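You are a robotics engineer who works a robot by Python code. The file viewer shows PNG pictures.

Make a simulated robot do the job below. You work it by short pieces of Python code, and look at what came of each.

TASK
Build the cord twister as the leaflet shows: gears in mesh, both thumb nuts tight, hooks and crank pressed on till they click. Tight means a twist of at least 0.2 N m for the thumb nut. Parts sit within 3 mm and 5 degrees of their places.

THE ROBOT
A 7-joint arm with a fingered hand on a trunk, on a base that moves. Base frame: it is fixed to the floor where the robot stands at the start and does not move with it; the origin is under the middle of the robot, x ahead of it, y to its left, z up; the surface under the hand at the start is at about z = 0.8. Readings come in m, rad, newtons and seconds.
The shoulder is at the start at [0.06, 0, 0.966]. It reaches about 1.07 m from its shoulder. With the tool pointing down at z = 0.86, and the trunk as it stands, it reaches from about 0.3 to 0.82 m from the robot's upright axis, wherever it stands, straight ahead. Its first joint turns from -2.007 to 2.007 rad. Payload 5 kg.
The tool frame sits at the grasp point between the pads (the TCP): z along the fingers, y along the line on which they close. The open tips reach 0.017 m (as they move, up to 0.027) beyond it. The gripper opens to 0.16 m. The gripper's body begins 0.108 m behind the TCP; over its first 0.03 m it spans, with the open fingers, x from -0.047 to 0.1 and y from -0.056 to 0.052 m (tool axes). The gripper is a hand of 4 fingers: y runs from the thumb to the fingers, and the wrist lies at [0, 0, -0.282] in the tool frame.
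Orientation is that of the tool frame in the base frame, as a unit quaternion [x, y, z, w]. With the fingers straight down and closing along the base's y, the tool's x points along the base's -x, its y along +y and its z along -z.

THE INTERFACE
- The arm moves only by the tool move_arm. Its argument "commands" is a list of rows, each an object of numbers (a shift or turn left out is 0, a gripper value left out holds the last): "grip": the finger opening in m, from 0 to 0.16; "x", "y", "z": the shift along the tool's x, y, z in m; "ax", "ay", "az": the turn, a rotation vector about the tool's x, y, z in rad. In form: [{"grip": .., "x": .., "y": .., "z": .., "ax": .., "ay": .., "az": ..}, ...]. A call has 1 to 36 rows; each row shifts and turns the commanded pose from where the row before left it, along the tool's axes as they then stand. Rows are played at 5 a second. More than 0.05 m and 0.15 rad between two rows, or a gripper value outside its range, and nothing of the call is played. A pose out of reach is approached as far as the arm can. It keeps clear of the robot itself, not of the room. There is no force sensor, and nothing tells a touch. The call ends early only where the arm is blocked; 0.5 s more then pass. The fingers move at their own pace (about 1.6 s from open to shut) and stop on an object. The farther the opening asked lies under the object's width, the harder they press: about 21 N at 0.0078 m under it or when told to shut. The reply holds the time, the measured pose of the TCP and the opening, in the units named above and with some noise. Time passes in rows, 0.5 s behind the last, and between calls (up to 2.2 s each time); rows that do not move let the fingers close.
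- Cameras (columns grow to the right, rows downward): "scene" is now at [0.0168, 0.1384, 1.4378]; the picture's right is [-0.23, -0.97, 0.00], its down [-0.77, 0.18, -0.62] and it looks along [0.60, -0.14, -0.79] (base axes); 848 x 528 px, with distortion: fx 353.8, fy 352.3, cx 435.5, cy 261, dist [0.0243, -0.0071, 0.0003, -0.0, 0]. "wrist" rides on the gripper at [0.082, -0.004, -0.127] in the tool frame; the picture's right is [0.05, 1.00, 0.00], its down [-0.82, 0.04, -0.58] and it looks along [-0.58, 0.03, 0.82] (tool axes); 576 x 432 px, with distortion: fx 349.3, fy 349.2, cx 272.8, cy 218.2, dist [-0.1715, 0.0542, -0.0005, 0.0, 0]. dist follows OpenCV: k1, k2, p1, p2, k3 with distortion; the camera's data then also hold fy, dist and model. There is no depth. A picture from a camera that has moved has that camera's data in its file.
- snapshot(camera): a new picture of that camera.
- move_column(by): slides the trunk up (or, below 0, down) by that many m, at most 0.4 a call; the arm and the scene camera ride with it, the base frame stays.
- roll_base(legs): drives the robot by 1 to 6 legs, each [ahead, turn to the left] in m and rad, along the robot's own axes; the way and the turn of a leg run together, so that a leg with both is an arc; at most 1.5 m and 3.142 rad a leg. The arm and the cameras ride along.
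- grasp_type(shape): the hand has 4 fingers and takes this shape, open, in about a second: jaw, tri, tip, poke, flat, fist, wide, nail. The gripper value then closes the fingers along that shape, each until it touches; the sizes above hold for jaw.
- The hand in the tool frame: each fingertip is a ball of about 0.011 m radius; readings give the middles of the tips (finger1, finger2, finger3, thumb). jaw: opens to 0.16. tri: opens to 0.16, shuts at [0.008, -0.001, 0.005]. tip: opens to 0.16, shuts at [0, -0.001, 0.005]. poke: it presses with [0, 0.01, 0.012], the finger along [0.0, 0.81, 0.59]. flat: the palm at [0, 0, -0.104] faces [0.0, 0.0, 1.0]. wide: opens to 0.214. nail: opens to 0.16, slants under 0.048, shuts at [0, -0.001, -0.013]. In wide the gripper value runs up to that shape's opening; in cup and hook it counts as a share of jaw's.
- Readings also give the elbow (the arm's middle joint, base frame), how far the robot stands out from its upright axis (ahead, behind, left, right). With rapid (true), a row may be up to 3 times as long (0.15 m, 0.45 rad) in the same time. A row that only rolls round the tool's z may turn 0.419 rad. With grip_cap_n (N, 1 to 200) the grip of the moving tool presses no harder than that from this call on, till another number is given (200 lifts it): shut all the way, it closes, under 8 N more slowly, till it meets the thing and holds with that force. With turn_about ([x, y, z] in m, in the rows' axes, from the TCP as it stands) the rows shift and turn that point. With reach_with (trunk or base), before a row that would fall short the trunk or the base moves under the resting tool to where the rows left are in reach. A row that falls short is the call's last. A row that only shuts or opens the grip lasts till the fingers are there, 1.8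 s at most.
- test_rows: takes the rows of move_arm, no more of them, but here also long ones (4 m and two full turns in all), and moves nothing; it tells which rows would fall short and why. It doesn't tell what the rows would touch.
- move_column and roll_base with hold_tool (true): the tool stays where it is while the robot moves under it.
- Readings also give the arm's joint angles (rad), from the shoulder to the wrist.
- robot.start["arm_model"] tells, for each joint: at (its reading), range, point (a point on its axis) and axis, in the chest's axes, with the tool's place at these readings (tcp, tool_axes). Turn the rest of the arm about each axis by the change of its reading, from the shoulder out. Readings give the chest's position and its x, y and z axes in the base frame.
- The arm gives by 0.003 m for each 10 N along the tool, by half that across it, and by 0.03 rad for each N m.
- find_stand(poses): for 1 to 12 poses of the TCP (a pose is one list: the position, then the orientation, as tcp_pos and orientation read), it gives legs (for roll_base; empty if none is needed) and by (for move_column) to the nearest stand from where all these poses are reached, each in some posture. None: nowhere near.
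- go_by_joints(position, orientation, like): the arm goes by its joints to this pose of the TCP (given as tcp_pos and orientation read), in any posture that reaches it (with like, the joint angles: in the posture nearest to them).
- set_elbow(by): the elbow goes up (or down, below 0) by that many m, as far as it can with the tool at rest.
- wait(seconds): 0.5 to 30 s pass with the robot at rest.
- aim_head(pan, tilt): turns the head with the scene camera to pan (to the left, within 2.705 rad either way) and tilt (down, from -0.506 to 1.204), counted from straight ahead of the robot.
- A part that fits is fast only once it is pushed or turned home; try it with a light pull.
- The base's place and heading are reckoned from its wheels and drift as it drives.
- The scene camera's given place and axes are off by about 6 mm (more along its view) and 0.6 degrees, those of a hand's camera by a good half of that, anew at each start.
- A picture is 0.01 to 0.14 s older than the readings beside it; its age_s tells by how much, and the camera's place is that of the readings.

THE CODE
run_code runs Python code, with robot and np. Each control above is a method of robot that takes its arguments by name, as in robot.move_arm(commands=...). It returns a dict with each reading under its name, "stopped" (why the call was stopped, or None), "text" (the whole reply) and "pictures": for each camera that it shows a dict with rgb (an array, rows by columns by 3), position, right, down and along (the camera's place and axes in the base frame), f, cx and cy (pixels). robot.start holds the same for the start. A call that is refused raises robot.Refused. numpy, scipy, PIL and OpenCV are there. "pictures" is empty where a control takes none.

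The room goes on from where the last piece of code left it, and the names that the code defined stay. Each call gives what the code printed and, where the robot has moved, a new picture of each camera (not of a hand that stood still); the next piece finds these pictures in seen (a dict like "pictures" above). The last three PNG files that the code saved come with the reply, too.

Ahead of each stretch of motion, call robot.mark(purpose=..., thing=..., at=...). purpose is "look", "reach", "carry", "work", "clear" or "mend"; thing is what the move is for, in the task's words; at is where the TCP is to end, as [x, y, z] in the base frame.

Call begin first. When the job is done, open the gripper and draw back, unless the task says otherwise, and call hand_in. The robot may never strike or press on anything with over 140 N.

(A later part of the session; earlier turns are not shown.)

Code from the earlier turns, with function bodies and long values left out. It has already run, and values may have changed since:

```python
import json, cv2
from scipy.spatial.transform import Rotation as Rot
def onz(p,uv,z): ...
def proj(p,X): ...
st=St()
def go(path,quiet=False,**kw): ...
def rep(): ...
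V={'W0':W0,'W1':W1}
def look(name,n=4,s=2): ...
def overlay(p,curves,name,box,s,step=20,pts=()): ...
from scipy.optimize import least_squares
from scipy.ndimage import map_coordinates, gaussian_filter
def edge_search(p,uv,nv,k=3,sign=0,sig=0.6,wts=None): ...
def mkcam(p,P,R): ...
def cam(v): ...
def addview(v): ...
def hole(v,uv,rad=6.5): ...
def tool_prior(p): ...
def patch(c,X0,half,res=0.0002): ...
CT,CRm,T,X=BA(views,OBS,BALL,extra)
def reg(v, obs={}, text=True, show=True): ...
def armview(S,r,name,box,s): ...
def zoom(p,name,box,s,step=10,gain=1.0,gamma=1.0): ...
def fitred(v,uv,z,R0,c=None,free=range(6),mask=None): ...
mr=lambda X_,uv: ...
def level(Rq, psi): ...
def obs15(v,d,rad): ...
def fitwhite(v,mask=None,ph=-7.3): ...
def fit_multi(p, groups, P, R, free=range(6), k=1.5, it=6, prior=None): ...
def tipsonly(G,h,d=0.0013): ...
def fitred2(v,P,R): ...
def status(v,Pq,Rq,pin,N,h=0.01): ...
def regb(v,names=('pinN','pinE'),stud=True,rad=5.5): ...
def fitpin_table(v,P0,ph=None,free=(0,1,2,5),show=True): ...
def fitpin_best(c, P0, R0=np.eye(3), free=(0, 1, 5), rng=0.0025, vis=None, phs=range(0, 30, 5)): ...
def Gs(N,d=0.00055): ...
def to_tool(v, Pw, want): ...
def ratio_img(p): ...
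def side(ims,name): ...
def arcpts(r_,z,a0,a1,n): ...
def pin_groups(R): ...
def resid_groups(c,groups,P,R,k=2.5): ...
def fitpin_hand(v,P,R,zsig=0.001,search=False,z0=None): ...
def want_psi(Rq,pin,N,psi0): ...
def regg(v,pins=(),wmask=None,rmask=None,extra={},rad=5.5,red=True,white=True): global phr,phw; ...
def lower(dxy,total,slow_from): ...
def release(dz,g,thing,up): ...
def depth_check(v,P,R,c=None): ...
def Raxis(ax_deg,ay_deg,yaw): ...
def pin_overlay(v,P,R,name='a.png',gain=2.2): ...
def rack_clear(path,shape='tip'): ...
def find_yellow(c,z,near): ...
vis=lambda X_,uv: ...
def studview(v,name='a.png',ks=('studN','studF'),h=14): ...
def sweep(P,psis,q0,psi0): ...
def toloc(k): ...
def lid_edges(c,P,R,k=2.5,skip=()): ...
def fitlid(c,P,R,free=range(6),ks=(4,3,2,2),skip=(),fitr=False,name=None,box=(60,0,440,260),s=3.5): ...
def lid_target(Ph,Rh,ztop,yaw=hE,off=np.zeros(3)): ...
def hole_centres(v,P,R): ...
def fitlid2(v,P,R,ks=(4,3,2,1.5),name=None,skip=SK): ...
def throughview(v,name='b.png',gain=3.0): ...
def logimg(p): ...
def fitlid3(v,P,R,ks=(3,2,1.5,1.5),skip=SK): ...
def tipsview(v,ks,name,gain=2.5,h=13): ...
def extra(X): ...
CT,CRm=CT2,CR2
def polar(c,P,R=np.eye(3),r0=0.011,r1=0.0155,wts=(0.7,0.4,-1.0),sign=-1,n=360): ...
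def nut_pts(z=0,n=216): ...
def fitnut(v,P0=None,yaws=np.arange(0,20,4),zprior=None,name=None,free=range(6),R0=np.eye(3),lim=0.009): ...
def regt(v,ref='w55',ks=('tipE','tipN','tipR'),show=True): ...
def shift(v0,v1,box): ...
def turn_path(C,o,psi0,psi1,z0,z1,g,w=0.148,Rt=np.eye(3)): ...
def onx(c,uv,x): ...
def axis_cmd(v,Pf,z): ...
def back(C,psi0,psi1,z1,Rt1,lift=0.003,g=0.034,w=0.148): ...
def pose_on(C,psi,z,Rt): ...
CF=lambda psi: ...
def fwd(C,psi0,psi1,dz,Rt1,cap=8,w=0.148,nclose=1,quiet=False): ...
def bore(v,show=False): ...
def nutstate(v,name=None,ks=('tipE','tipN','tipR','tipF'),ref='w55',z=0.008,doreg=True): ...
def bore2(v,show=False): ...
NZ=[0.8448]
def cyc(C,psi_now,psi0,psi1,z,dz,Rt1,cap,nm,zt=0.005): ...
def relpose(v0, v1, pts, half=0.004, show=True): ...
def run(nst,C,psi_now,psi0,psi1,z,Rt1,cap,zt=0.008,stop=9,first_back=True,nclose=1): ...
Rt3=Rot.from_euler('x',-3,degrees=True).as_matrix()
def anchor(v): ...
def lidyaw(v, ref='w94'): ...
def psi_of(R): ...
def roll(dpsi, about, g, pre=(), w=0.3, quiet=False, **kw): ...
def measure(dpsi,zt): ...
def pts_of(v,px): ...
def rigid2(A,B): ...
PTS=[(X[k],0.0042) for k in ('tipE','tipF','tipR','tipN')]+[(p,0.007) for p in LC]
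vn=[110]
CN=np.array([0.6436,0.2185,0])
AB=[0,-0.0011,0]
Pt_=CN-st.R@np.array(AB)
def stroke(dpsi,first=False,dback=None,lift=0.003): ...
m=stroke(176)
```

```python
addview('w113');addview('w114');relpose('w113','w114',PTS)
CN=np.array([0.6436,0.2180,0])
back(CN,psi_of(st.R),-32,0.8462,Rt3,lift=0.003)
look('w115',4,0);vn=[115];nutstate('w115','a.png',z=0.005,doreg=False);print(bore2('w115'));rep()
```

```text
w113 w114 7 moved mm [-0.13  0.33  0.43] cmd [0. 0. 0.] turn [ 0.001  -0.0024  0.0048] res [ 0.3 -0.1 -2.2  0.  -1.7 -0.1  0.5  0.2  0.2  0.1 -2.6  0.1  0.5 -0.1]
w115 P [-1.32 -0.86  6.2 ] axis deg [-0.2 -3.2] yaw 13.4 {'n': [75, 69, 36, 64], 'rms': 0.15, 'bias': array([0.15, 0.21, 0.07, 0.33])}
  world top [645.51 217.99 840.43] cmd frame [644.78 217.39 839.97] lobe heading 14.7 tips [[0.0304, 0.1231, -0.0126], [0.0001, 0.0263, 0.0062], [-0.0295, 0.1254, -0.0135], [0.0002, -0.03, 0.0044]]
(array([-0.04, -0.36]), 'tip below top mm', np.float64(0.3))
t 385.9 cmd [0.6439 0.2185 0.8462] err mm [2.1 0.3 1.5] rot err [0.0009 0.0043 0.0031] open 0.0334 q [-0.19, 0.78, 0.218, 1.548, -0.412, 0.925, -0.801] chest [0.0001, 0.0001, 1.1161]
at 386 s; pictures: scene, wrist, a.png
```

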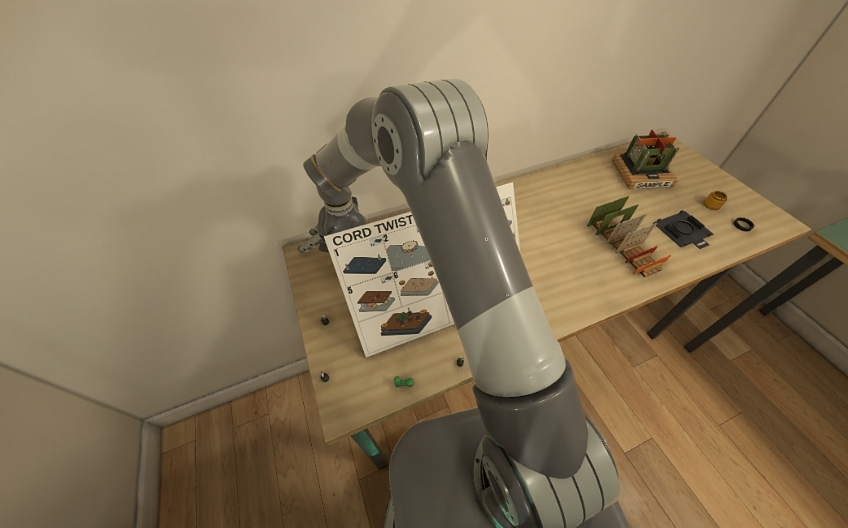

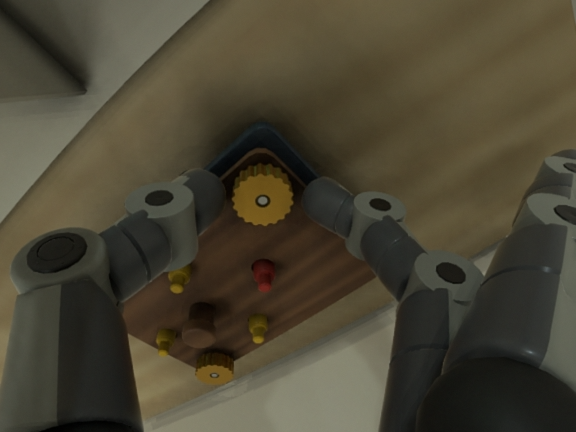

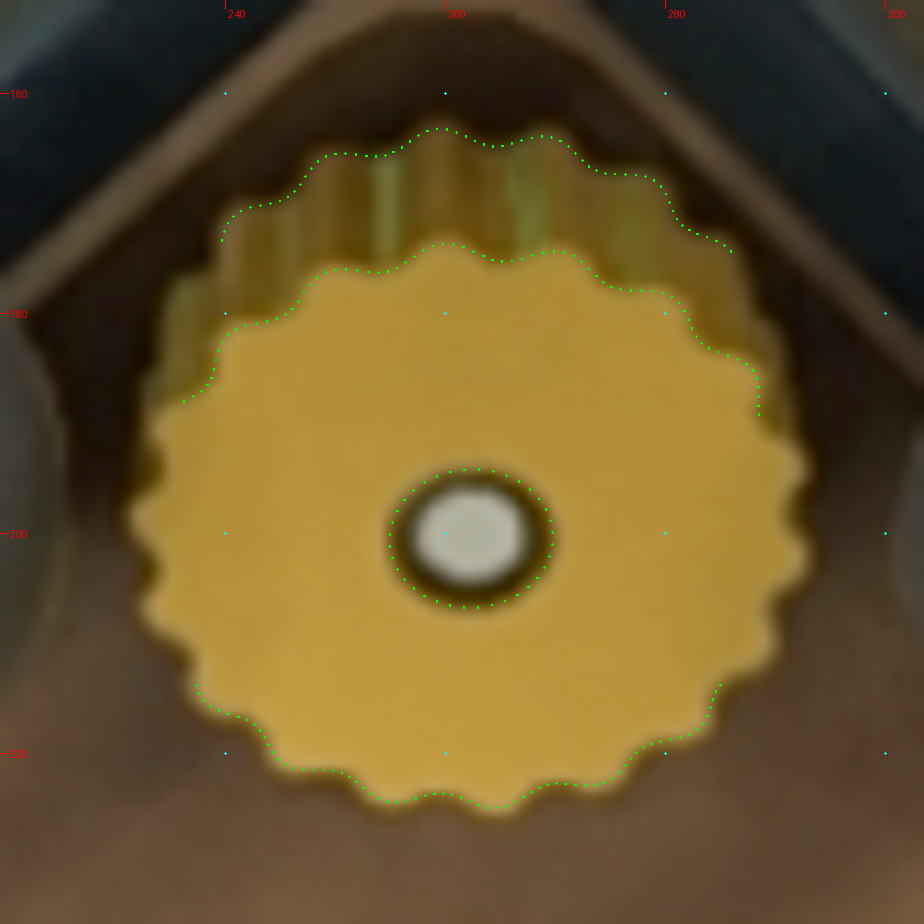

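```python
def tight_step(ps0,ps1,ref,z=None):
    z=st.P[2] if z is None else z;n=max(2,int(np.ceil(abs(ps1-ps0)/6)))
    go([(*pose_on(CN,ps0+(ps1-ps0)*i/n,z,Rt3),0.0) for i in range(1,n+1)],quiet=True)
    m=measure(ps1-ps0,0.005);nm='w%d'%vn[0]
    try: print('   wind-up',lidyaw(nm,ref))
    except Exception as e: print(e)
    return m
HD=[14.7];print(lidyaw('w115','w115'))
go([(st.P,st.R,0.0)]*3,grip_cap_n=200)
m=measure(0,0.005);print(lidyaw('w116','w115'))
m=tight_step(-32,-42,'w115')
```

```text
(array([0.0009, 0.0042, 0.003 ]), array([0.74, 0.61, 0.49]))
t 387.6 cmd [0.6439 0.2185 0.8462] err mm [0.4 1.7 0.1] rot err [ 0.0016  0.0064 -0.007 ] open 0.0232 q [-0.194, 0.782, 0.215, 1.545, -0.41, 0.93, -0.792] chest [-0.0001, 0.0001, 1.1161]
w116 t 387.6 in hand [-1.9 -0.8  6.1] heading 16.8 slip mod 20 2.1 depth 0.26 cmd [0.6439 0.2185 0.8462] err [0.4 1.7 0.1] rotz -0.007
(array([-0.0013,  0.008 , -0.0046]), array([-0.07,  0.76,  0.64]))
w117 t 388.4 in hand [-1.6 -0.8  6.2] heading 9.3 slip mod 20 2.5 depth 0.31 cmd [0.644  0.2185 0.8462] err [0.7 1.5 0.3] rotz 0.0003
   wind-up (array([0.0013, 0.0024, 0.0064]), array([-0.39,  0.77,  1.41]))
at 388 s; pictures: scene, wrist, a.png
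```

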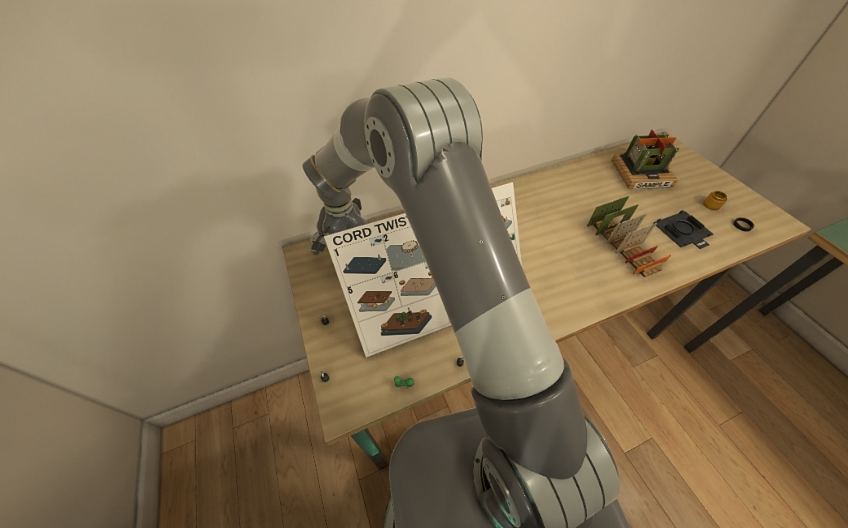

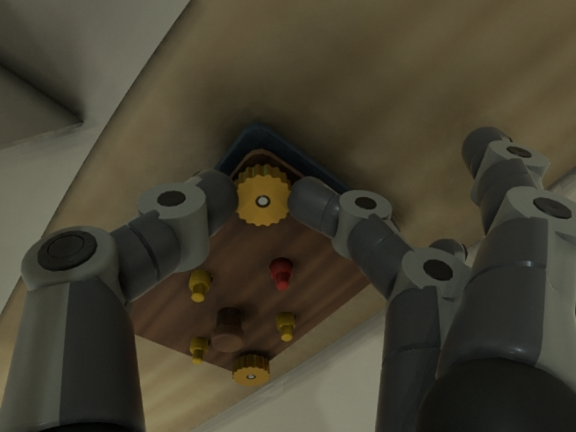

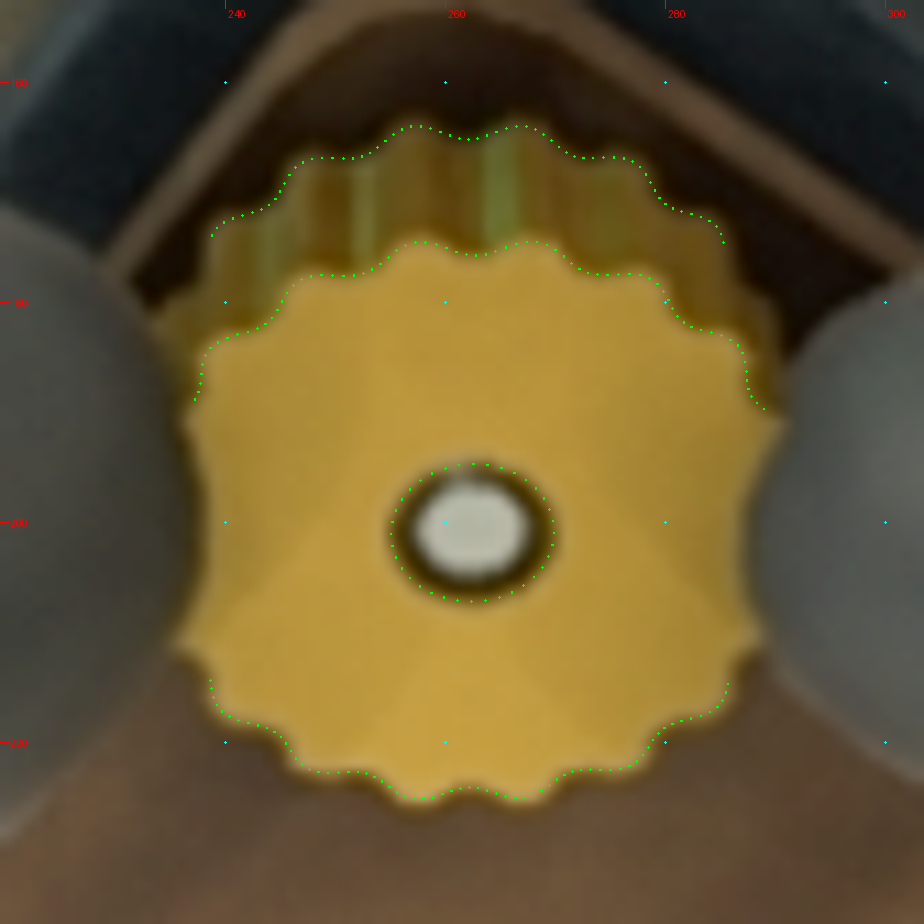

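```python
m=tight_step(-42,-66,'w115')
if m and m[1]<5: m=tight_step(-66,-90,'w115')
```

```text
w118 t 389.7 in hand [-1.7 -0.7  6.2] heading 6.0 slip mod 20 0.6 depth 0.28 cmd [0.6442 0.2183 0.8462] err [0.5 1.6 0.1] rotz -0.0029
   wind-up (array([0.0127, 0.0013, 0.0165]), array([-0.92,  0.07,  1.17]))
w119 t 391.0 in hand [-1.7 -0.7  6.2] heading 2.9 slip mod 20 1.0 depth 0.17 cmd [0.6442 0.218  0.8462] err [0.6 1.8 0.2] rotz 0.0
   wind-up (array([ 0.0006, -0.0009,  0.0003]), array([0.39, 0.54, 0.27]))
at 391 s; pictures: scene, wrist, a.png
```

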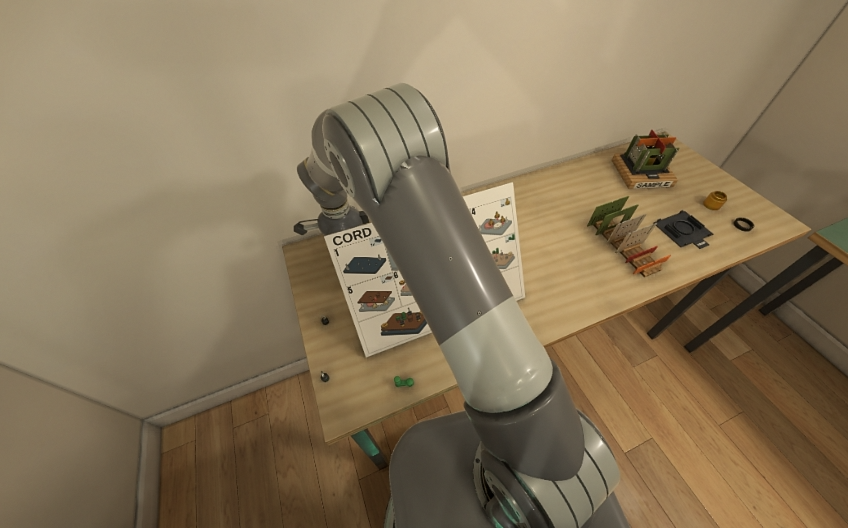

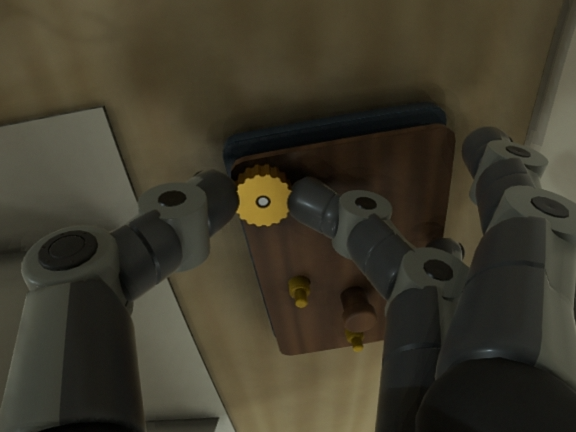

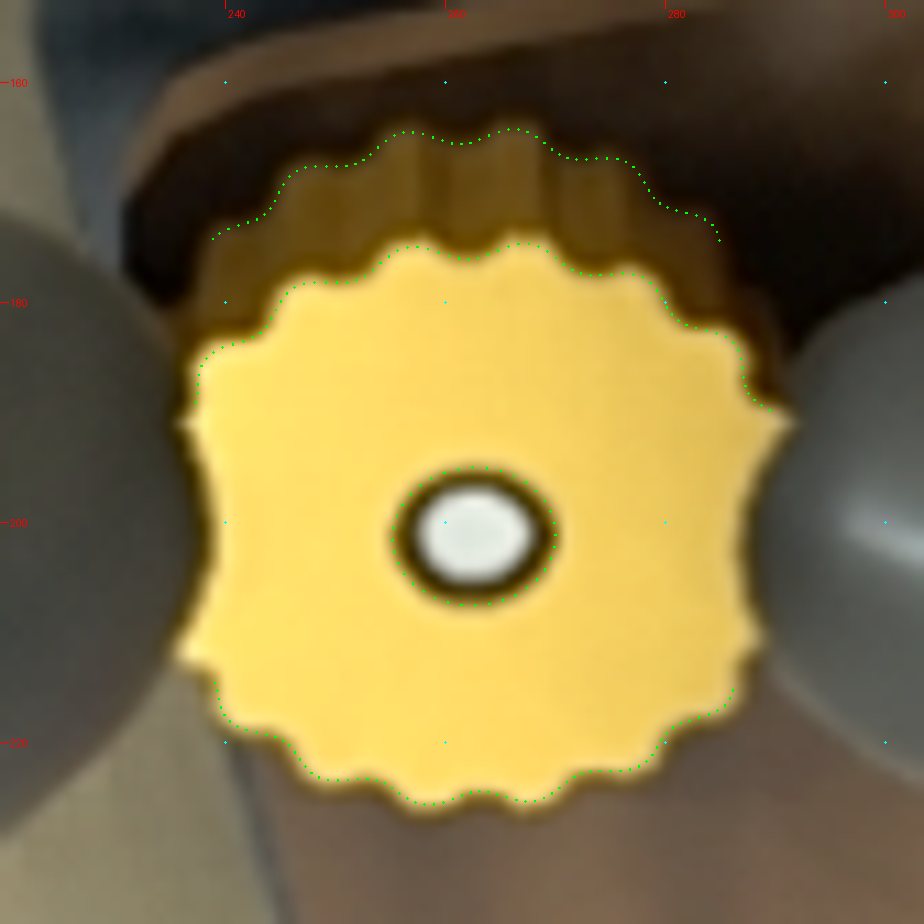

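```python
CN=np.array([0.6437,0.2182,0])
back(CN,-90,-32,0.8462,Rt3,lift=0.003)
go([(st.P,st.R,0.0)]*2,grip_cap_n=200,quiet=True)
m=measure(0,0.005);tot=0
for a,b,ref in ((-32,-42,'w117'),(-42,-54,'w117'),(-54,-66,'w118'),(-66,-78,'w118'),(-78,-90,'w119')):
    T[ref]=tool_prior(V[ref])
    m=tight_step(a,b,ref)
    if m is None or m[1]>3.2: break
```

```text
w120 t 396.2 in hand [-1.3 -1.2  5.6] heading 2.9 slip mod 20 -0.1 depth 0.18 cmd [0.644  0.2187 0.8462] err [0.4 1.  1.2] rotz -0.0071
w121 t 397.1 in hand [-1.1 -1.1  5.7] heading 14.8 slip mod 20 1.9 depth 0.23 cmd [0.6441 0.2187 0.8462] err [0.6 0.6 1.1] rotz -0.0034
   wind-up (array([ 0.0016,  0.0014, -0.0034]), array([1.37, 1.62, 0.82]))
w122 t 398.0 in hand [-1.  -1.2  5.6] heading 3.5 slip mod 20 0.7 depth 0.21 cmd [0.6442 0.2186 0.8462] err [0.6 0.6 1.2] rotz 0.0036
   wind-up (array([0.0042, 0.0017, 0.004 ]), array([1.44, 1.49, 0.73]))
w123 t 398.9 in hand [-0.8 -1.3  5.4] heading 11.4 slip mod 20 -0.0 depth 0.17 cmd [0.6443 0.2185 0.8462] err [1.8 0.3 1. ] rotz -0.0012
   wind-up (array([ 0.0018,  0.002 , -0.0002]), array([ 1.47,  0.2 , -0.48]))
w124 t 399.7 in hand [-1.  -1.4  5.6] heading 19.4 slip mod 20 -0.1 depth 0.15 cmd [0.6443 0.2183 0.8462] err [1.7 0.5 1.1] rotz -0.004
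   wind-up (array([ 0.0008,  0.001 , -0.001 ]), array([ 1.11,  0.07, -0.42]))
w125 t 400.5 in hand [-1.2 -1.4  5.8] heading 7.6 slip mod 20 0.2 depth 0.07 cmd [0.6443 0.2182 0.8462] err [1.7 0.4 1.1] rotz -0.0013
   wind-up (array([-0.0008, -0.0064,  0.0005]), array([ 1.54,  0.31, -0.48]))
at 400 s; pictures: scene, wrist, a.png
```

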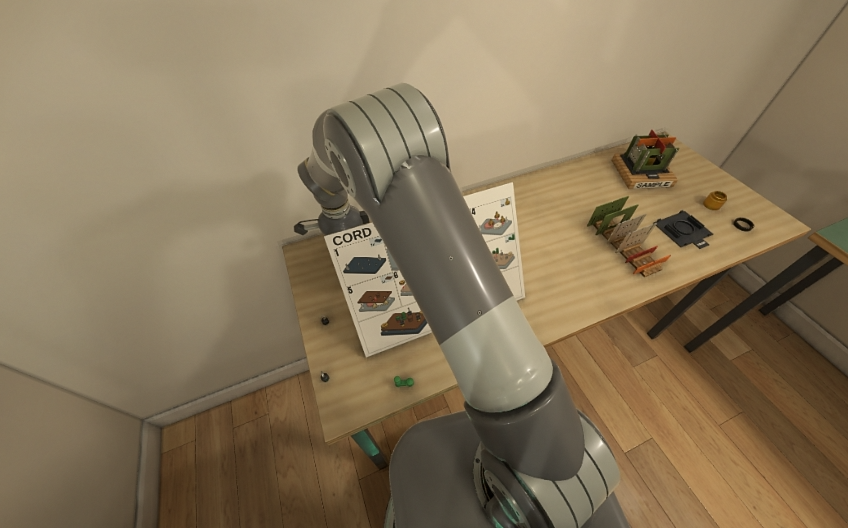

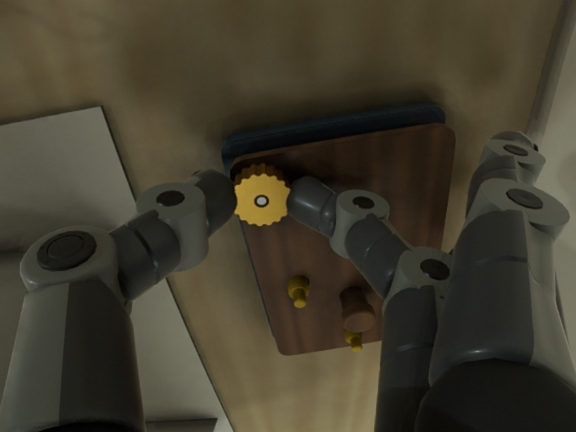

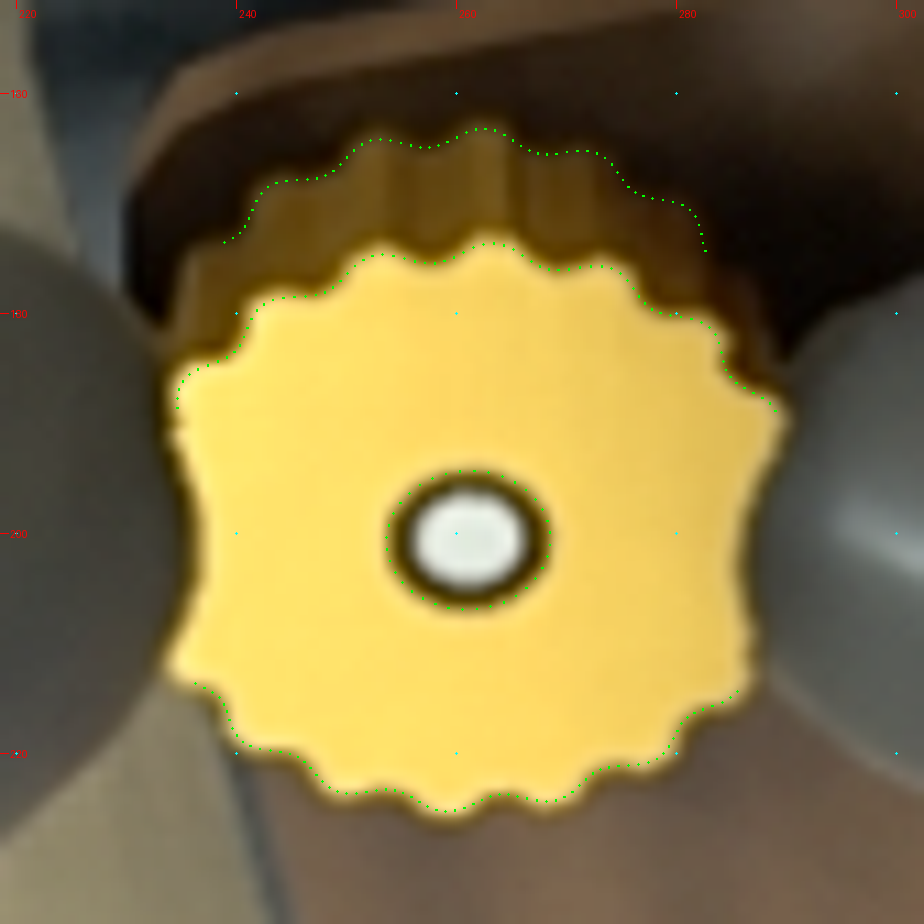

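```python
print([V['w%d'%k]['r']['fingertips'][0::2] for k in range(119,126)])
back(CN,-90,-32,0.8462,Rt3,lift=0.003)
go([(st.P,st.R,0.0)]*2,grip_cap_n=200,quiet=True)
m=measure(0,0.005);tot=0
for a,b,ref in ((-32,-42,'w121'),(-42,-54,'w122'),(-54,-66,'w123'),(-66,-78,'w124'),(-78,-90,'w125')):
    T[ref]=tool_prior(V[ref])
    m=tight_step(a,b,ref);print('   ref',np.round(Rot.from_matrix(T[ref][1]@V[ref]['cmd'][1].T).as_rotvec(),4))
    if m is None or m[1]>3.2: break
```

```text
[[[0.0299, 0.0944, 0.0046], [-0.0298, 0.0936, 0.0058]], [[0.0306, 0.1102, -0.0024], [-0.0299, 0.1086, -0.002]], [[0.0303, 0.1034, 0.0014], [-0.0297, 0.1021, 0.0015]], [[0.0303, 0.1034, 0.0014], [-0.0298, 0.1072, -0.0012]], [[0.0303, 0.1034, 0.0014], [-0.0303, 0.1033, 0.0015]], [[0.0303, 0.1034, 0.0014], [-0.0305, 0.1065, 0.0001]], [[0.0303, 0.1034, 0.0014], [-0.0305, 0.1065, 0.0001]]]
w126 t 404.8 in hand [-1.7 -0.6  5.9] heading 7.6 slip mod 20 0.0 depth 0.15 cmd [0.644  0.2187 0.8462] err [ 0.7 -0.   0.2] rotz -0.0052
w127 t 405.7 in hand [-1.1 -0.6  5.8] heading 18.1 slip mod 20 0.4 depth 0.22 cmd [0.6441 0.2187 0.8462] err [ 1.  -0.3  0.2] rotz 0.0003
   wind-up (array([-0.0038,  0.0012, -0.0018]), array([0.77, 0.1 , 0.15]))
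   ref [ 0.0009  0.001  -0.0032]
w128 t 406.6 in hand [-1.2 -0.8  5.9] heading 6.5 slip mod 20 0.5 depth 0.17 cmd [0.6442 0.2186 0.8462] err [ 0.4 -0.3  1.9] rotz 0.0035
   wind-up (array([-0.001 ,  0.0021,  0.0048]), array([0.28, 0.52, 0.76]))
   ref [0.0029 0.0006 0.004 ]
w129 t 407.5 in hand [-1.  -0.9  5.9] heading 14.3 slip mod 20 -0.3 depth 0.1 cmd [0.6443 0.2185 0.8462] err [ 0.4 -0.4  1.9] rotz -0.0012
   wind-up (array([0.0005, 0.0035, 0.0007]), array([0.76, 0.36, 0.39]))
   ref [ 0.0048 -0.0016 -0.001 ]
w130 t 408.4 in hand [-1.2 -0.8  6.3] heading 2.2 slip mod 20 -0.1 depth 0.05 cmd [0.6443 0.2183 0.8462] err [ 0.3 -0.3  2. ] rotz -0.0025
   wind-up (array([-0.0034, -0.0029, -0.0048]), array([0.54, 0.75, 0.42]))
   ref [ 0.0014 -0.0012 -0.0041]
w131 t 409.3 in hand [-0.9 -0.8  6.2] heading 10.2 slip mod 20 0.0 depth -0.03 cmd [0.6443 0.2182 0.8462] err [ 0.3 -0.3  0.3] rotz -0.0057
   wind-up (array([ 0.0007,  0.0012, -0.0045]), array([1.51, 0.24, 0.91]))
   ref [ 0.0042 -0.0021 -0.0005]
at 409 s; pictures: scene, wrist, a.png
```

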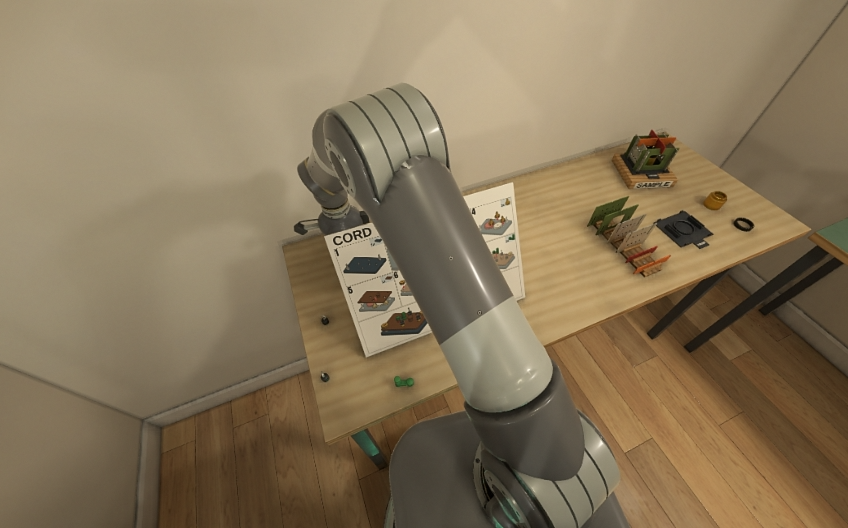

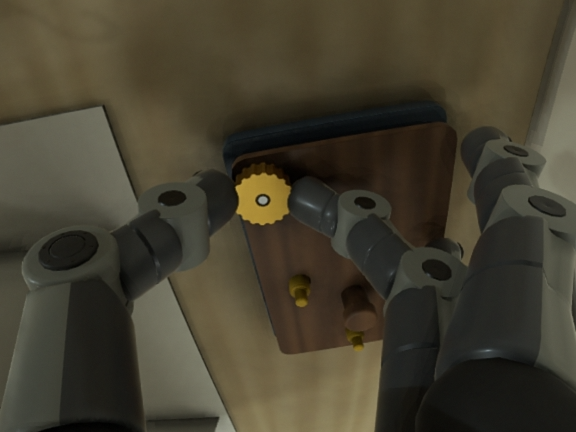

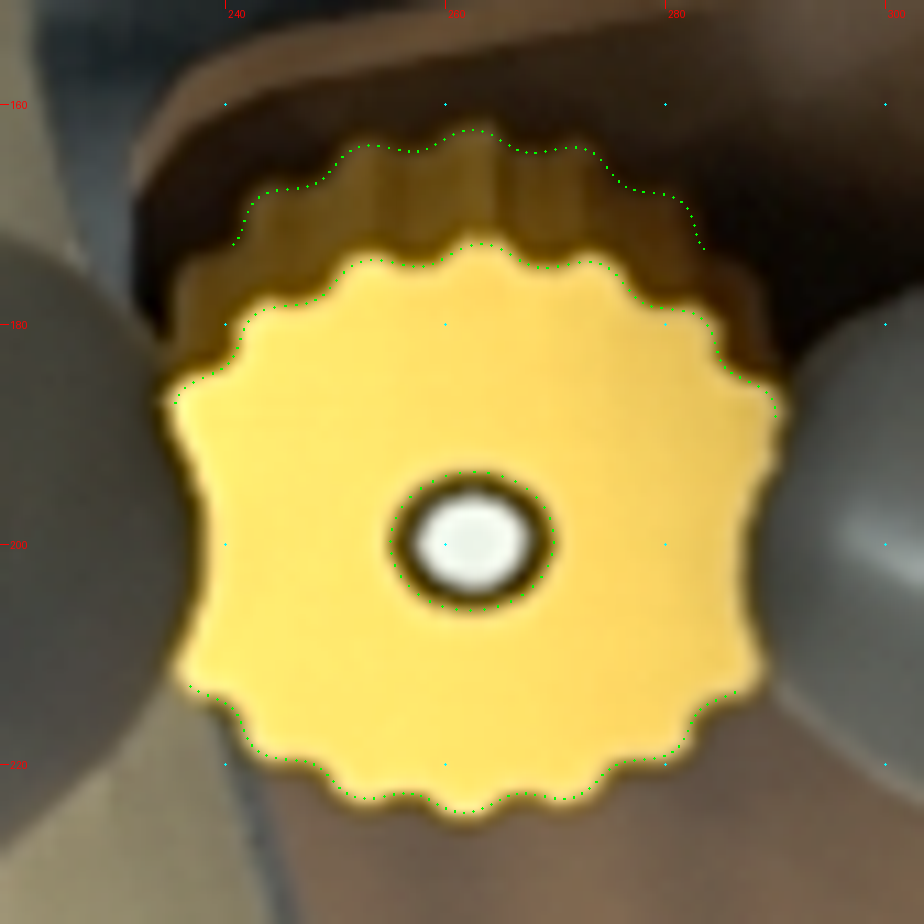

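```python
def tight_stroke(psi_now):
    back(CN,psi_now,-32,0.8462,Rt3,lift=0.003)
    go([(st.P,st.R,0.0)]*2,grip_cap_n=200,quiet=True)
    for a,b,ref in ((-32,-42,'w127'),(-42,-54,'w128'),(-54,-66,'w129'),(-66,-78,'w130'),(-78,-90,'w131')):
        T[ref]=tool_prior(V[ref])
        m=tight_step(a,b,ref);print('   ref',np.round(Rot.from_matrix(T[ref][1]@V[ref]['cmd'][1].T).as_rotvec(),4))
        if m is None or m[1]>3.2: return b,True
    return b,False
pn,done=tight_stroke(-90)
```

```text
w132 t 414.6 in hand [-0.9 -0.6  5.7] heading 0.4 slip mod 20 0.2 depth 0.16 cmd [0.6441 0.2187 0.8462] err [1.2 0.  0.2] rotz 0.0003
   wind-up (array([-0.002 ,  0.0029,  0.0014]), array([1.2 , 0.38, 0.15]))
   ref [-0.0015  0.0015  0.0004]
w133 fit failed
t 415.4 cmd [0.6442 0.2186 0.8462] err mm [1.  0.  0.1] rot err [-0.0024 -0.0034 -0.0028] open 0.0217 q [-0.269, 0.768, 0.119, 1.56, -0.34, 0.895, -0.438] chest [-0.0003, 0.0002, 1.1161]
   wind-up (array([-0.0049, -0.0019,  0.0007]), array([0.46, 0.33, 0.38]))
   ref [-0.0004  0.0008  0.0049]
at 415 s; pictures: scene, wrist, a.png
```

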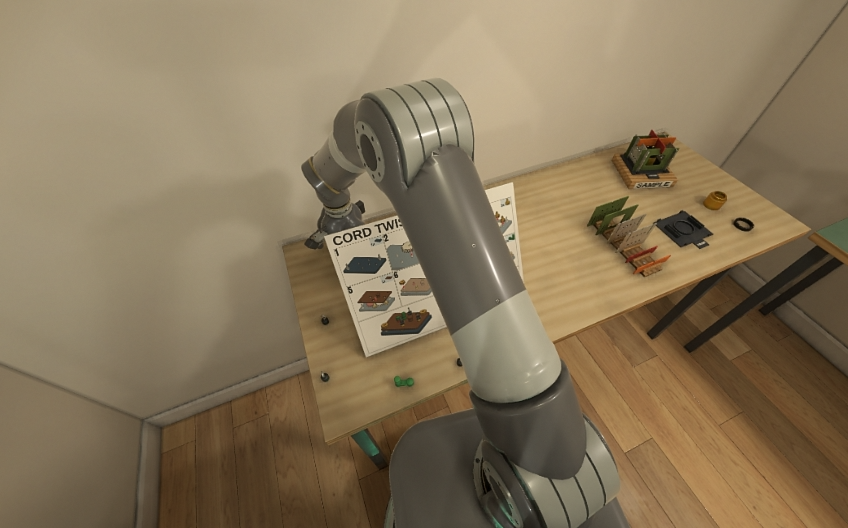

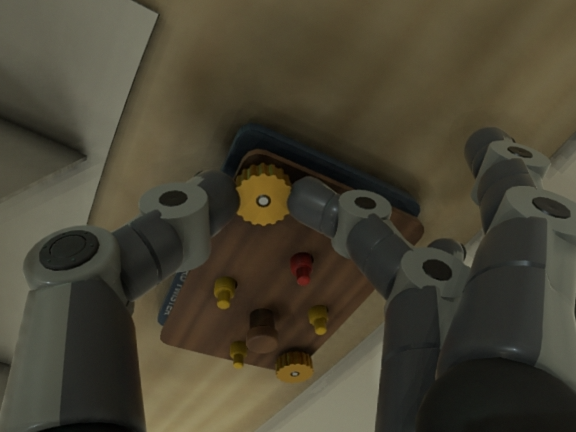

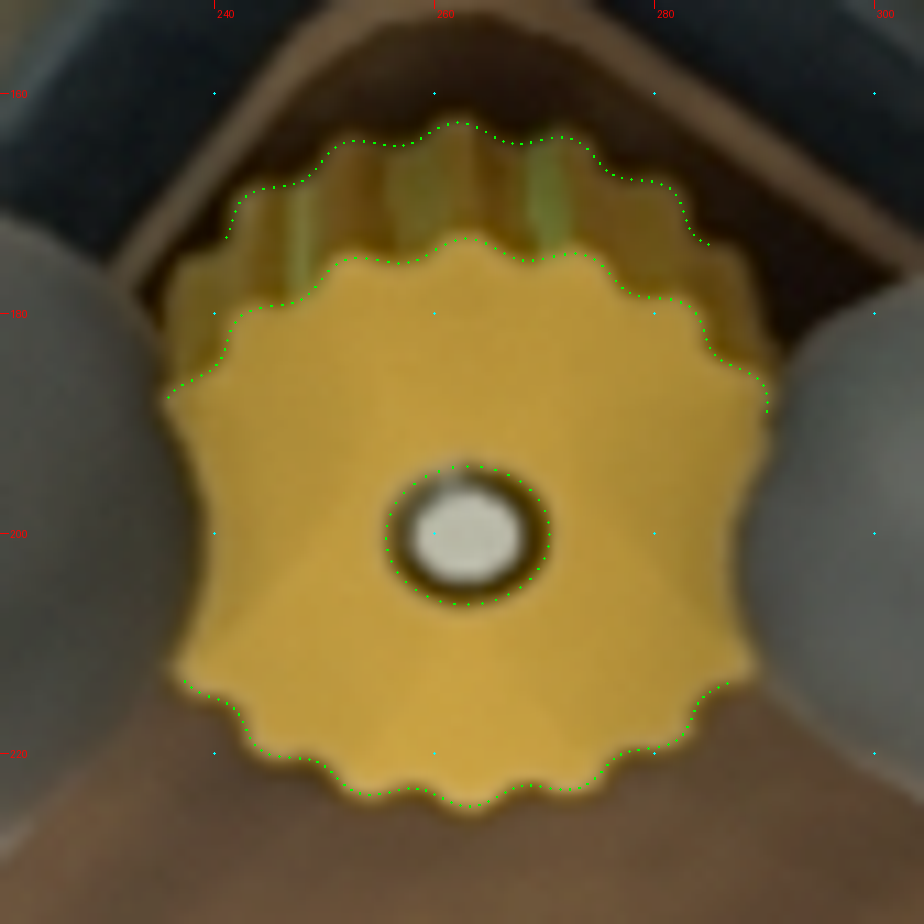

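```python
hole_old=hole
def hole(v,uv,rad=7.0):
    p=V[v];a=np.linspace(0,2*np.pi,24,endpoint=False);nv=np.c_[np.cos(a),np.sin(a)];im=p['rgb'].astype(float);b=im[...,0]-im[...,2]
    best=None
    for dx in np.arange(-5,5.1,0.5):
        for dy in np.arange(-5,5.1,0.5):
            c=np.array(uv)+[dx,dy];o=c+nv*[rad+2,rad+1];i=c+nv*[rad-1,rad-2]
            s=map_coordinates(b,[o[:,1],o[:,0]],order=1).mean()-map_coordinates(b,[i[:,1],i[:,0]],order=1).mean()
            if best is None or s>best[0]: best=(s,c)
    c=best[1]
    for i in range(3):
        e,g,_=edge_search(p,c+nv*[rad+0.4,rad-0.5],nv,1.8,sign=1,wts=(1,0,-0.7));c=np.array(cv2.fitEllipse(e[g>1].astype('f4'))[0])
    return c
P,R=nutstate('w133','a.png',z=0.005,doreg=False);Rw=T['w133'][1]@R;HD.append(np.degrees(np.arctan2(Rw[1,0],Rw[0,0]))%20);print(HD[-3:])
slip=(HD[-1]-HD[-2]+12+3)%20-3;print(slip)
if slip<3.2:
  for a,b,ref in ((-54,-66,'w129'),(-66,-78,'w130'),(-78,-90,'w131')):
    T[ref]=tool_prior(V[ref])
    m=tight_step(a,b,ref);print('   ref',np.round(Rot.from_matrix(T[ref][1]@V[ref]['cmd'][1].T).as_rotvec(),4))
    if m is None or m[1]>3.2: break
```

```text
w133 P [-0.99 -0.58  5.71] axis deg [ 0.2 -3.3] yaw 17.6 {'n': [76, 70, 36, 62], 'rms': 0.15, 'bias': array([0.2 , 0.07, 0.01, 0.31])}
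  world top [645.16 218.03 840.16] cmd frame [644.58 217.61 840.47] lobe heading 8.3 tips [[0.0298, 0.0951, 0.0046], [-0.0001, 0.0195, 0.0062], [-0.0299, 0.095, 0.0056], [0.0, -0.0235, 0.0043]]
[np.float64(10.211553129610849), np.float64(0.39611311473353794), np.float64(8.292092053867549)]
-0.10402106086598906
w134 t 416.1 in hand [-1.  -0.6  5.8] heading 16.7 slip mod 20 0.4 depth 0.06 cmd [0.6443 0.2185 0.8462] err [0.9 0.  0.1] rotz 0.0015
   wind-up (array([0.0051, 0.001 , 0.0015]), array([1.39, 0.67, 0.52]))
   ref [0.0024 0.0033 0.001 ]
w135 t 416.8 in hand [-0.9 -0.6  5.6] heading 5.3 slip mod 20 0.7 depth -0.06 cmd [0.6443 0.2183 0.8462] err [0.8 0.2 0.2] rotz 0.0003
   wind-up (array([0.0037, 0.0005, 0.0037]), array([ 0.44, -0.24,  0.41]))
   ref [-0.001  -0.0035 -0.0011]
w136 t 417.5 in hand [-1.1 -0.6  5.8] heading 14.4 slip mod 20 1.1 depth -0.11 cmd [0.6443 0.2182 0.8462] err [0.8 0.3 0.1] rotz 0.0029
   wind-up (array([0.0109, 0.0101, 0.0052]), array([ 0.45, -0.35,  0.71]))
   ref [ 0.0009  0.0017 -0.0038]
at 417 s; pictures: scene, wrist, a.png
```

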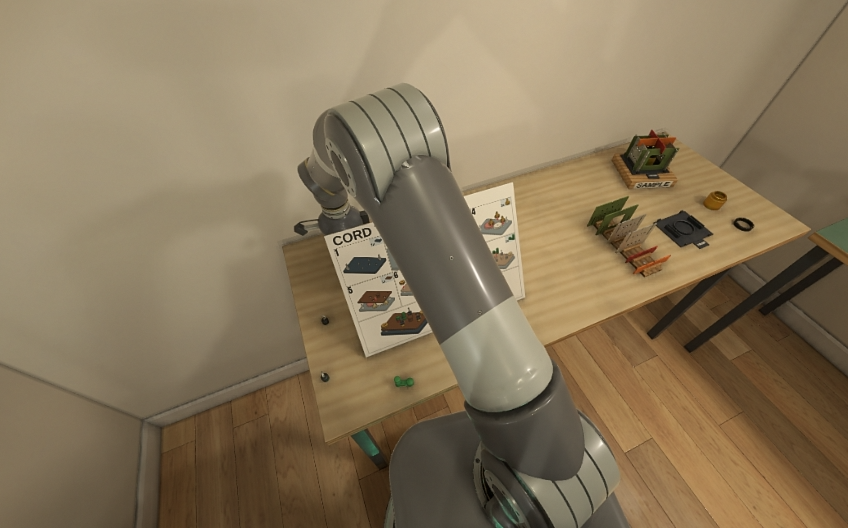

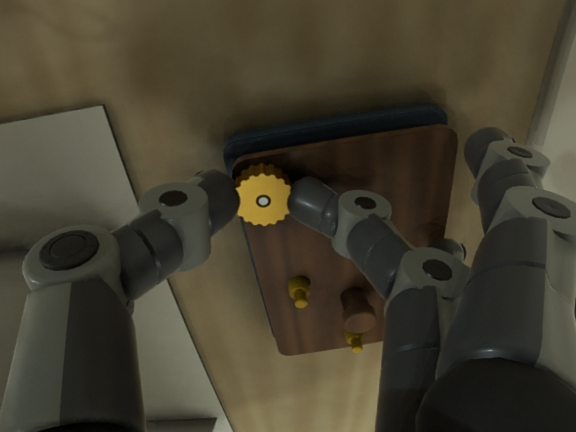

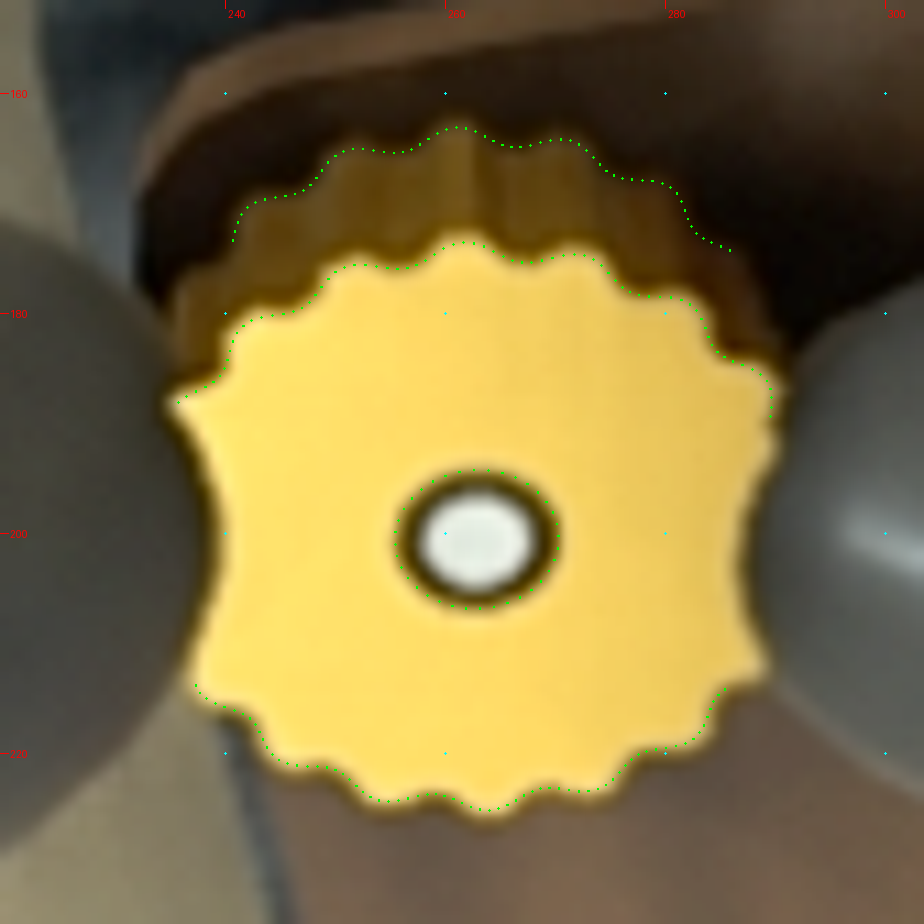

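```python
back(CN,-90,-32,0.8461,Rt3,lift=0.003)
go([(st.P,st.R,0.0)]*3,grip_cap_n=200,quiet=True)
for a,b,ref in ((-32,-42,'w127'),(-42,-54,'w133')):
    T[ref]=tool_prior(V[ref])
    m=tight_step(a,b,ref);print('   ref',np.round(Rot.from_matrix(T[ref][1]@V[ref]['cmd'][1].T).as_rotvec(),4))
    if m is None or m[1]>5.5: break
```

```text
w137 t 423.7 in hand [ 0.1 -0.5  6.5] heading 14.6 slip mod 20 10.1 depth 0.24 cmd [0.6441 0.2187 0.8461] err [ 0.9 -0.3  2. ] rotz 0.0066
   wind-up (array([-0.0065,  0.0022,  0.0079]), array([ 1.86, -0.73,  0.2 ]))
   ref [-0.0015  0.0015  0.0004]
at 424 s; pictures: scene, wrist, a.png
```

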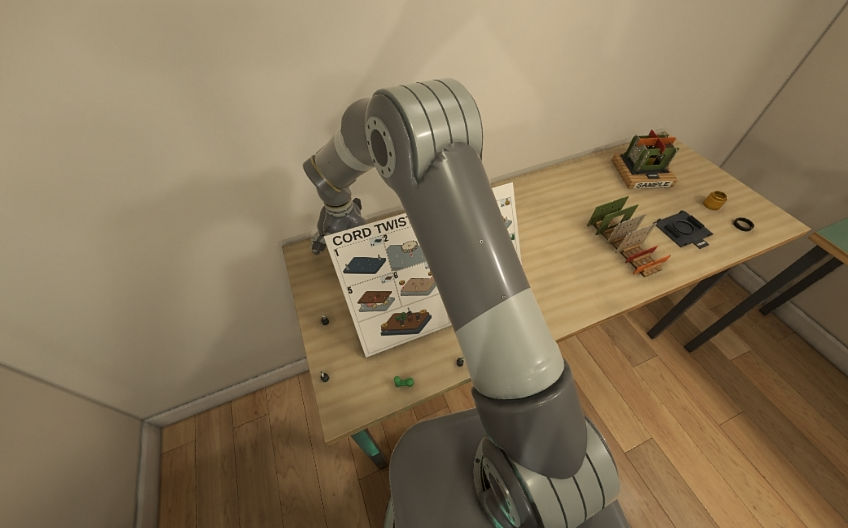

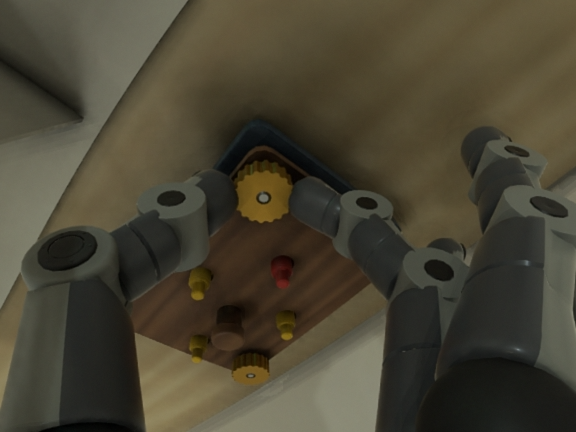

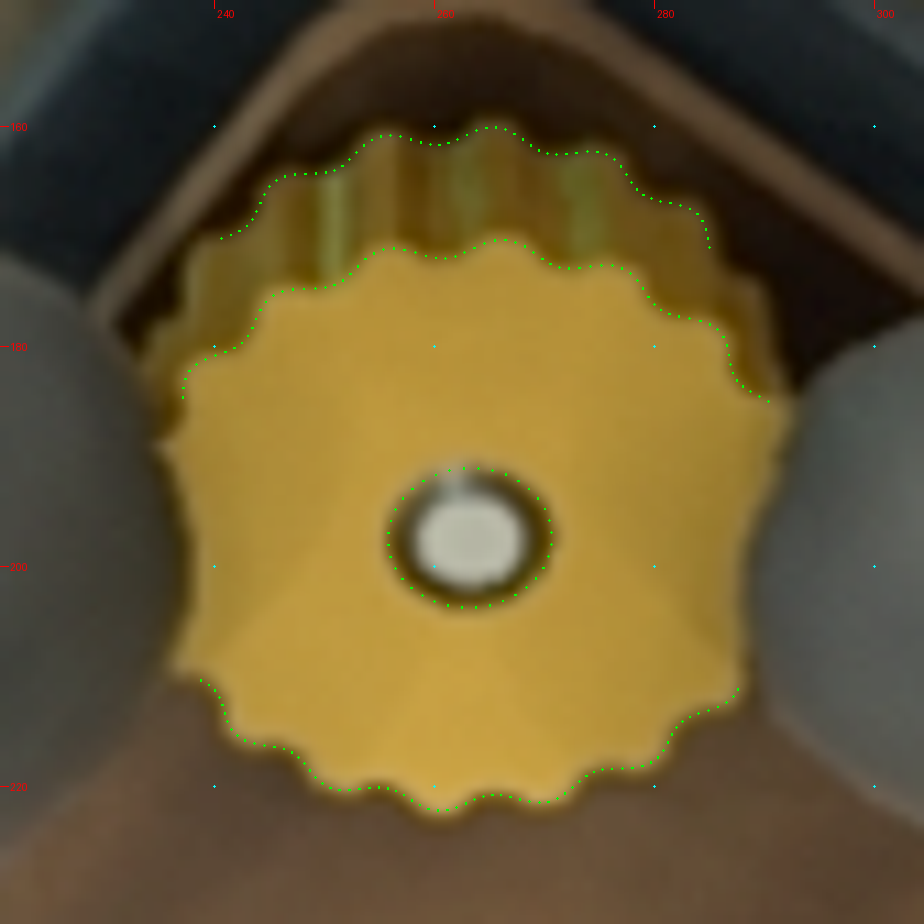

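```python
for k in (96,97,98,119,125,131,133,136,137): r=V['w%d'%k]['r'];print(k,r['opening'],r['fingertips'],r['joint angles'])
def edgepose(v0,v1,segs,show=True):
    # pose of v1 against v0 from straight edges (3-D segments) and patches
    T[v0]=tool_prior(V[v0]);T[v1]=tool_prior(V[v1]);c0=cam(v0);D=[]
    for (ua,ub,z) in segs:
        uv=np.linspace(ua,ub,25);t=np.subtract(ub,ua)/np.linalg.norm(np.subtract(ub,ua));nv=np.tile([t[1],-t[0]],(25,1))
        e0,g0,_=edge_search(V[v0],uv,nv,4,0);Pw=np.array([onz(c0,e,z) for e in e0]);u1=proj(cam(v1),Pw);e1,g1,_=edge_search(V[v1],u1,nv,4,0);ok=(g0>1.5)&(g1>1.5);D.append((Pw[ok],e1[ok],nv[ok]))
    P0,R0=T[v1]
    def ap(x): return P0+x[:3],Rot.from_rotvec(x[3:]).as_matrix()@R0
    def f(x):
        P,R=ap(x);c=mkcam(V[v1],P+R@CT,R@CRm);return np.concatenate([x[:3]/0.002,x[3:]/0.004]+[((proj(c,a)-e)*n).sum(1)/0.25 for a,e,n in D])
    so=least_squares(f,np.zeros(6),x_scale=0.001,loss='soft_l1');P,R=ap(so.x)
    print(v0,v1,[len(d[0]) for d in D],'turn',np.round(Rot.from_matrix(R@T[v0][1].T).as_rotvec(),4),'rms',round(np.sqrt(np.mean(so.fun[6:]**2))*0.25,2))
SEG=[((5,126),(98,108),0.803),((106,115),(132,180),0.803),((180,305),(225,420),0.803),((290,150),(435,126),0.828),((252,255),(274,335),0.828),((455,150),(442,225),0.828),((250,131),(420,105),0.8)]
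overlay(cam('w131'),[],'a.png',(0,0,576,432),2,40,pts=[p for s in SEG for p in np.linspace(s[0],s[1],12)])
for a,b in (('w119','w125'),('w125','w131'),('w131','w136'),('w125','w136')): edgepose(a,b,SEG)
```

```text
96 0.0203 [[0.0299, 0.1128, -0.0063], [0.0, 0.0188, 0.0064], [-0.03, 0.1123, -0.0048], [0.0003, -0.0242, 0.0035]] [-0.045, 0.951, 0.227, 1.218, -0.475, 1.162, -1.798]
97 0.0203 [[0.0297, 0.0974, 0.0042], [0.0, 0.0188, 0.0064], [-0.03, 0.0964, 0.0037], [0.0003, -0.0242, 0.0035]] [-0.061, 0.944, 0.201, 1.225, -0.447, 1.15, -1.676]
98 0.0204 [[0.0297, 0.0974, 0.0042], [0.0, 0.0188, 0.0064], [-0.0296, 0.0945, 0.0041], [0.0003, -0.0242, 0.0035]] [-0.073, 0.937, 0.176, 1.234, -0.415, 1.131, -1.546]
119 0.023 [[0.0299, 0.0944, 0.0046], [-0.0006, 0.02, 0.0057], [-0.0298, 0.0936, 0.0058], [0.0, -0.0238, 0.0039]] [-0.401, 0.763, -0.049, 1.56, -0.213, 0.897, 0.115]
125 0.0217 [[0.0303, 0.1034, 0.0014], [0.0001, 0.0195, 0.0066], [-0.0305, 0.1065, 0.0001], [0.0004, -0.0232, 0.0045]] [-0.398, 0.764, -0.047, 1.56, -0.211, 0.892, 0.113]
131 0.0214 [[0.0303, 0.094, 0.0044], [-0.0002, 0.0205, 0.0057], [-0.0299, 0.0927, 0.0049], [0.0007, -0.024, 0.0044]] [-0.398, 0.764, -0.047, 1.559, -0.216, 0.899, 0.117]
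133 0.0217 [[0.0298, 0.0951, 0.0046], [-0.0001, 0.0195, 0.0062], [-0.0299, 0.095, 0.0056], [0.0, -0.0235, 0.0043]] [-0.269, 0.768, 0.119, 1.56, -0.34, 0.895, -0.438]
136 0.0217 [[0.0298, 0.0951, 0.0046], [-0.0001, 0.0195, 0.0062], [-0.0299, 0.095, 0.0056], [0.0, -0.0235, 0.0043]] [-0.394, 0.764, -0.044, 1.559, -0.216, 0.897, 0.11]
137 0.0236 [[0.03, 0.094, 0.005], [0.0004, 0.021, 0.0066], [-0.0296, 0.0951, 0.0044], [0.0003, -0.0234, 0.0038]] [-0.222, 0.775, 0.178, 1.553, -0.382, 0.911, -0.639]
w119 w125 [25, 25, 25, 25, 25, 25, 11] turn [ 0.0037 -0.0015  0.0013] rms 0.6
w125 w131 [25, 15, 25, 5, 25, 25, 18] turn [-0.0029  0.0036 -0.0041] rms 0.5
Traceback (most recent call last):
  File "code168", line 16, in <module>
    for a,b in (('w119','w125'),('w125','w131'),('w131','w136'),('w125','w136')): edgepose(a,b,SEG)
                                                                                  ~~~~~~~~^^^^^^^^^
  File "code168", line 12, in edgepose
    so=least_squares(f,np.zeros(6),x_scale=0.001,loss='soft_l1');P,R=ap(so.x)
  File "code168", line 11, in f
    P,R=ap(x);c=mkcam(V[v1],P+R@CT,R@CRm);return np.concatenate([x[:3]/0.002,x[3:]/0.004]+[((proj(c,a)-e)*n).sum(1)/0.25 for a,e,n in D])
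                                                                                             ~~~~^^^^^
  File "code2", line 18, in proj
    uv=uv.reshape(-1,2)
       ^^^^^^^^^^
AttributeError: 'NoneType' object has no attribute 'reshape'
at 424 s; pictures: a.png
```

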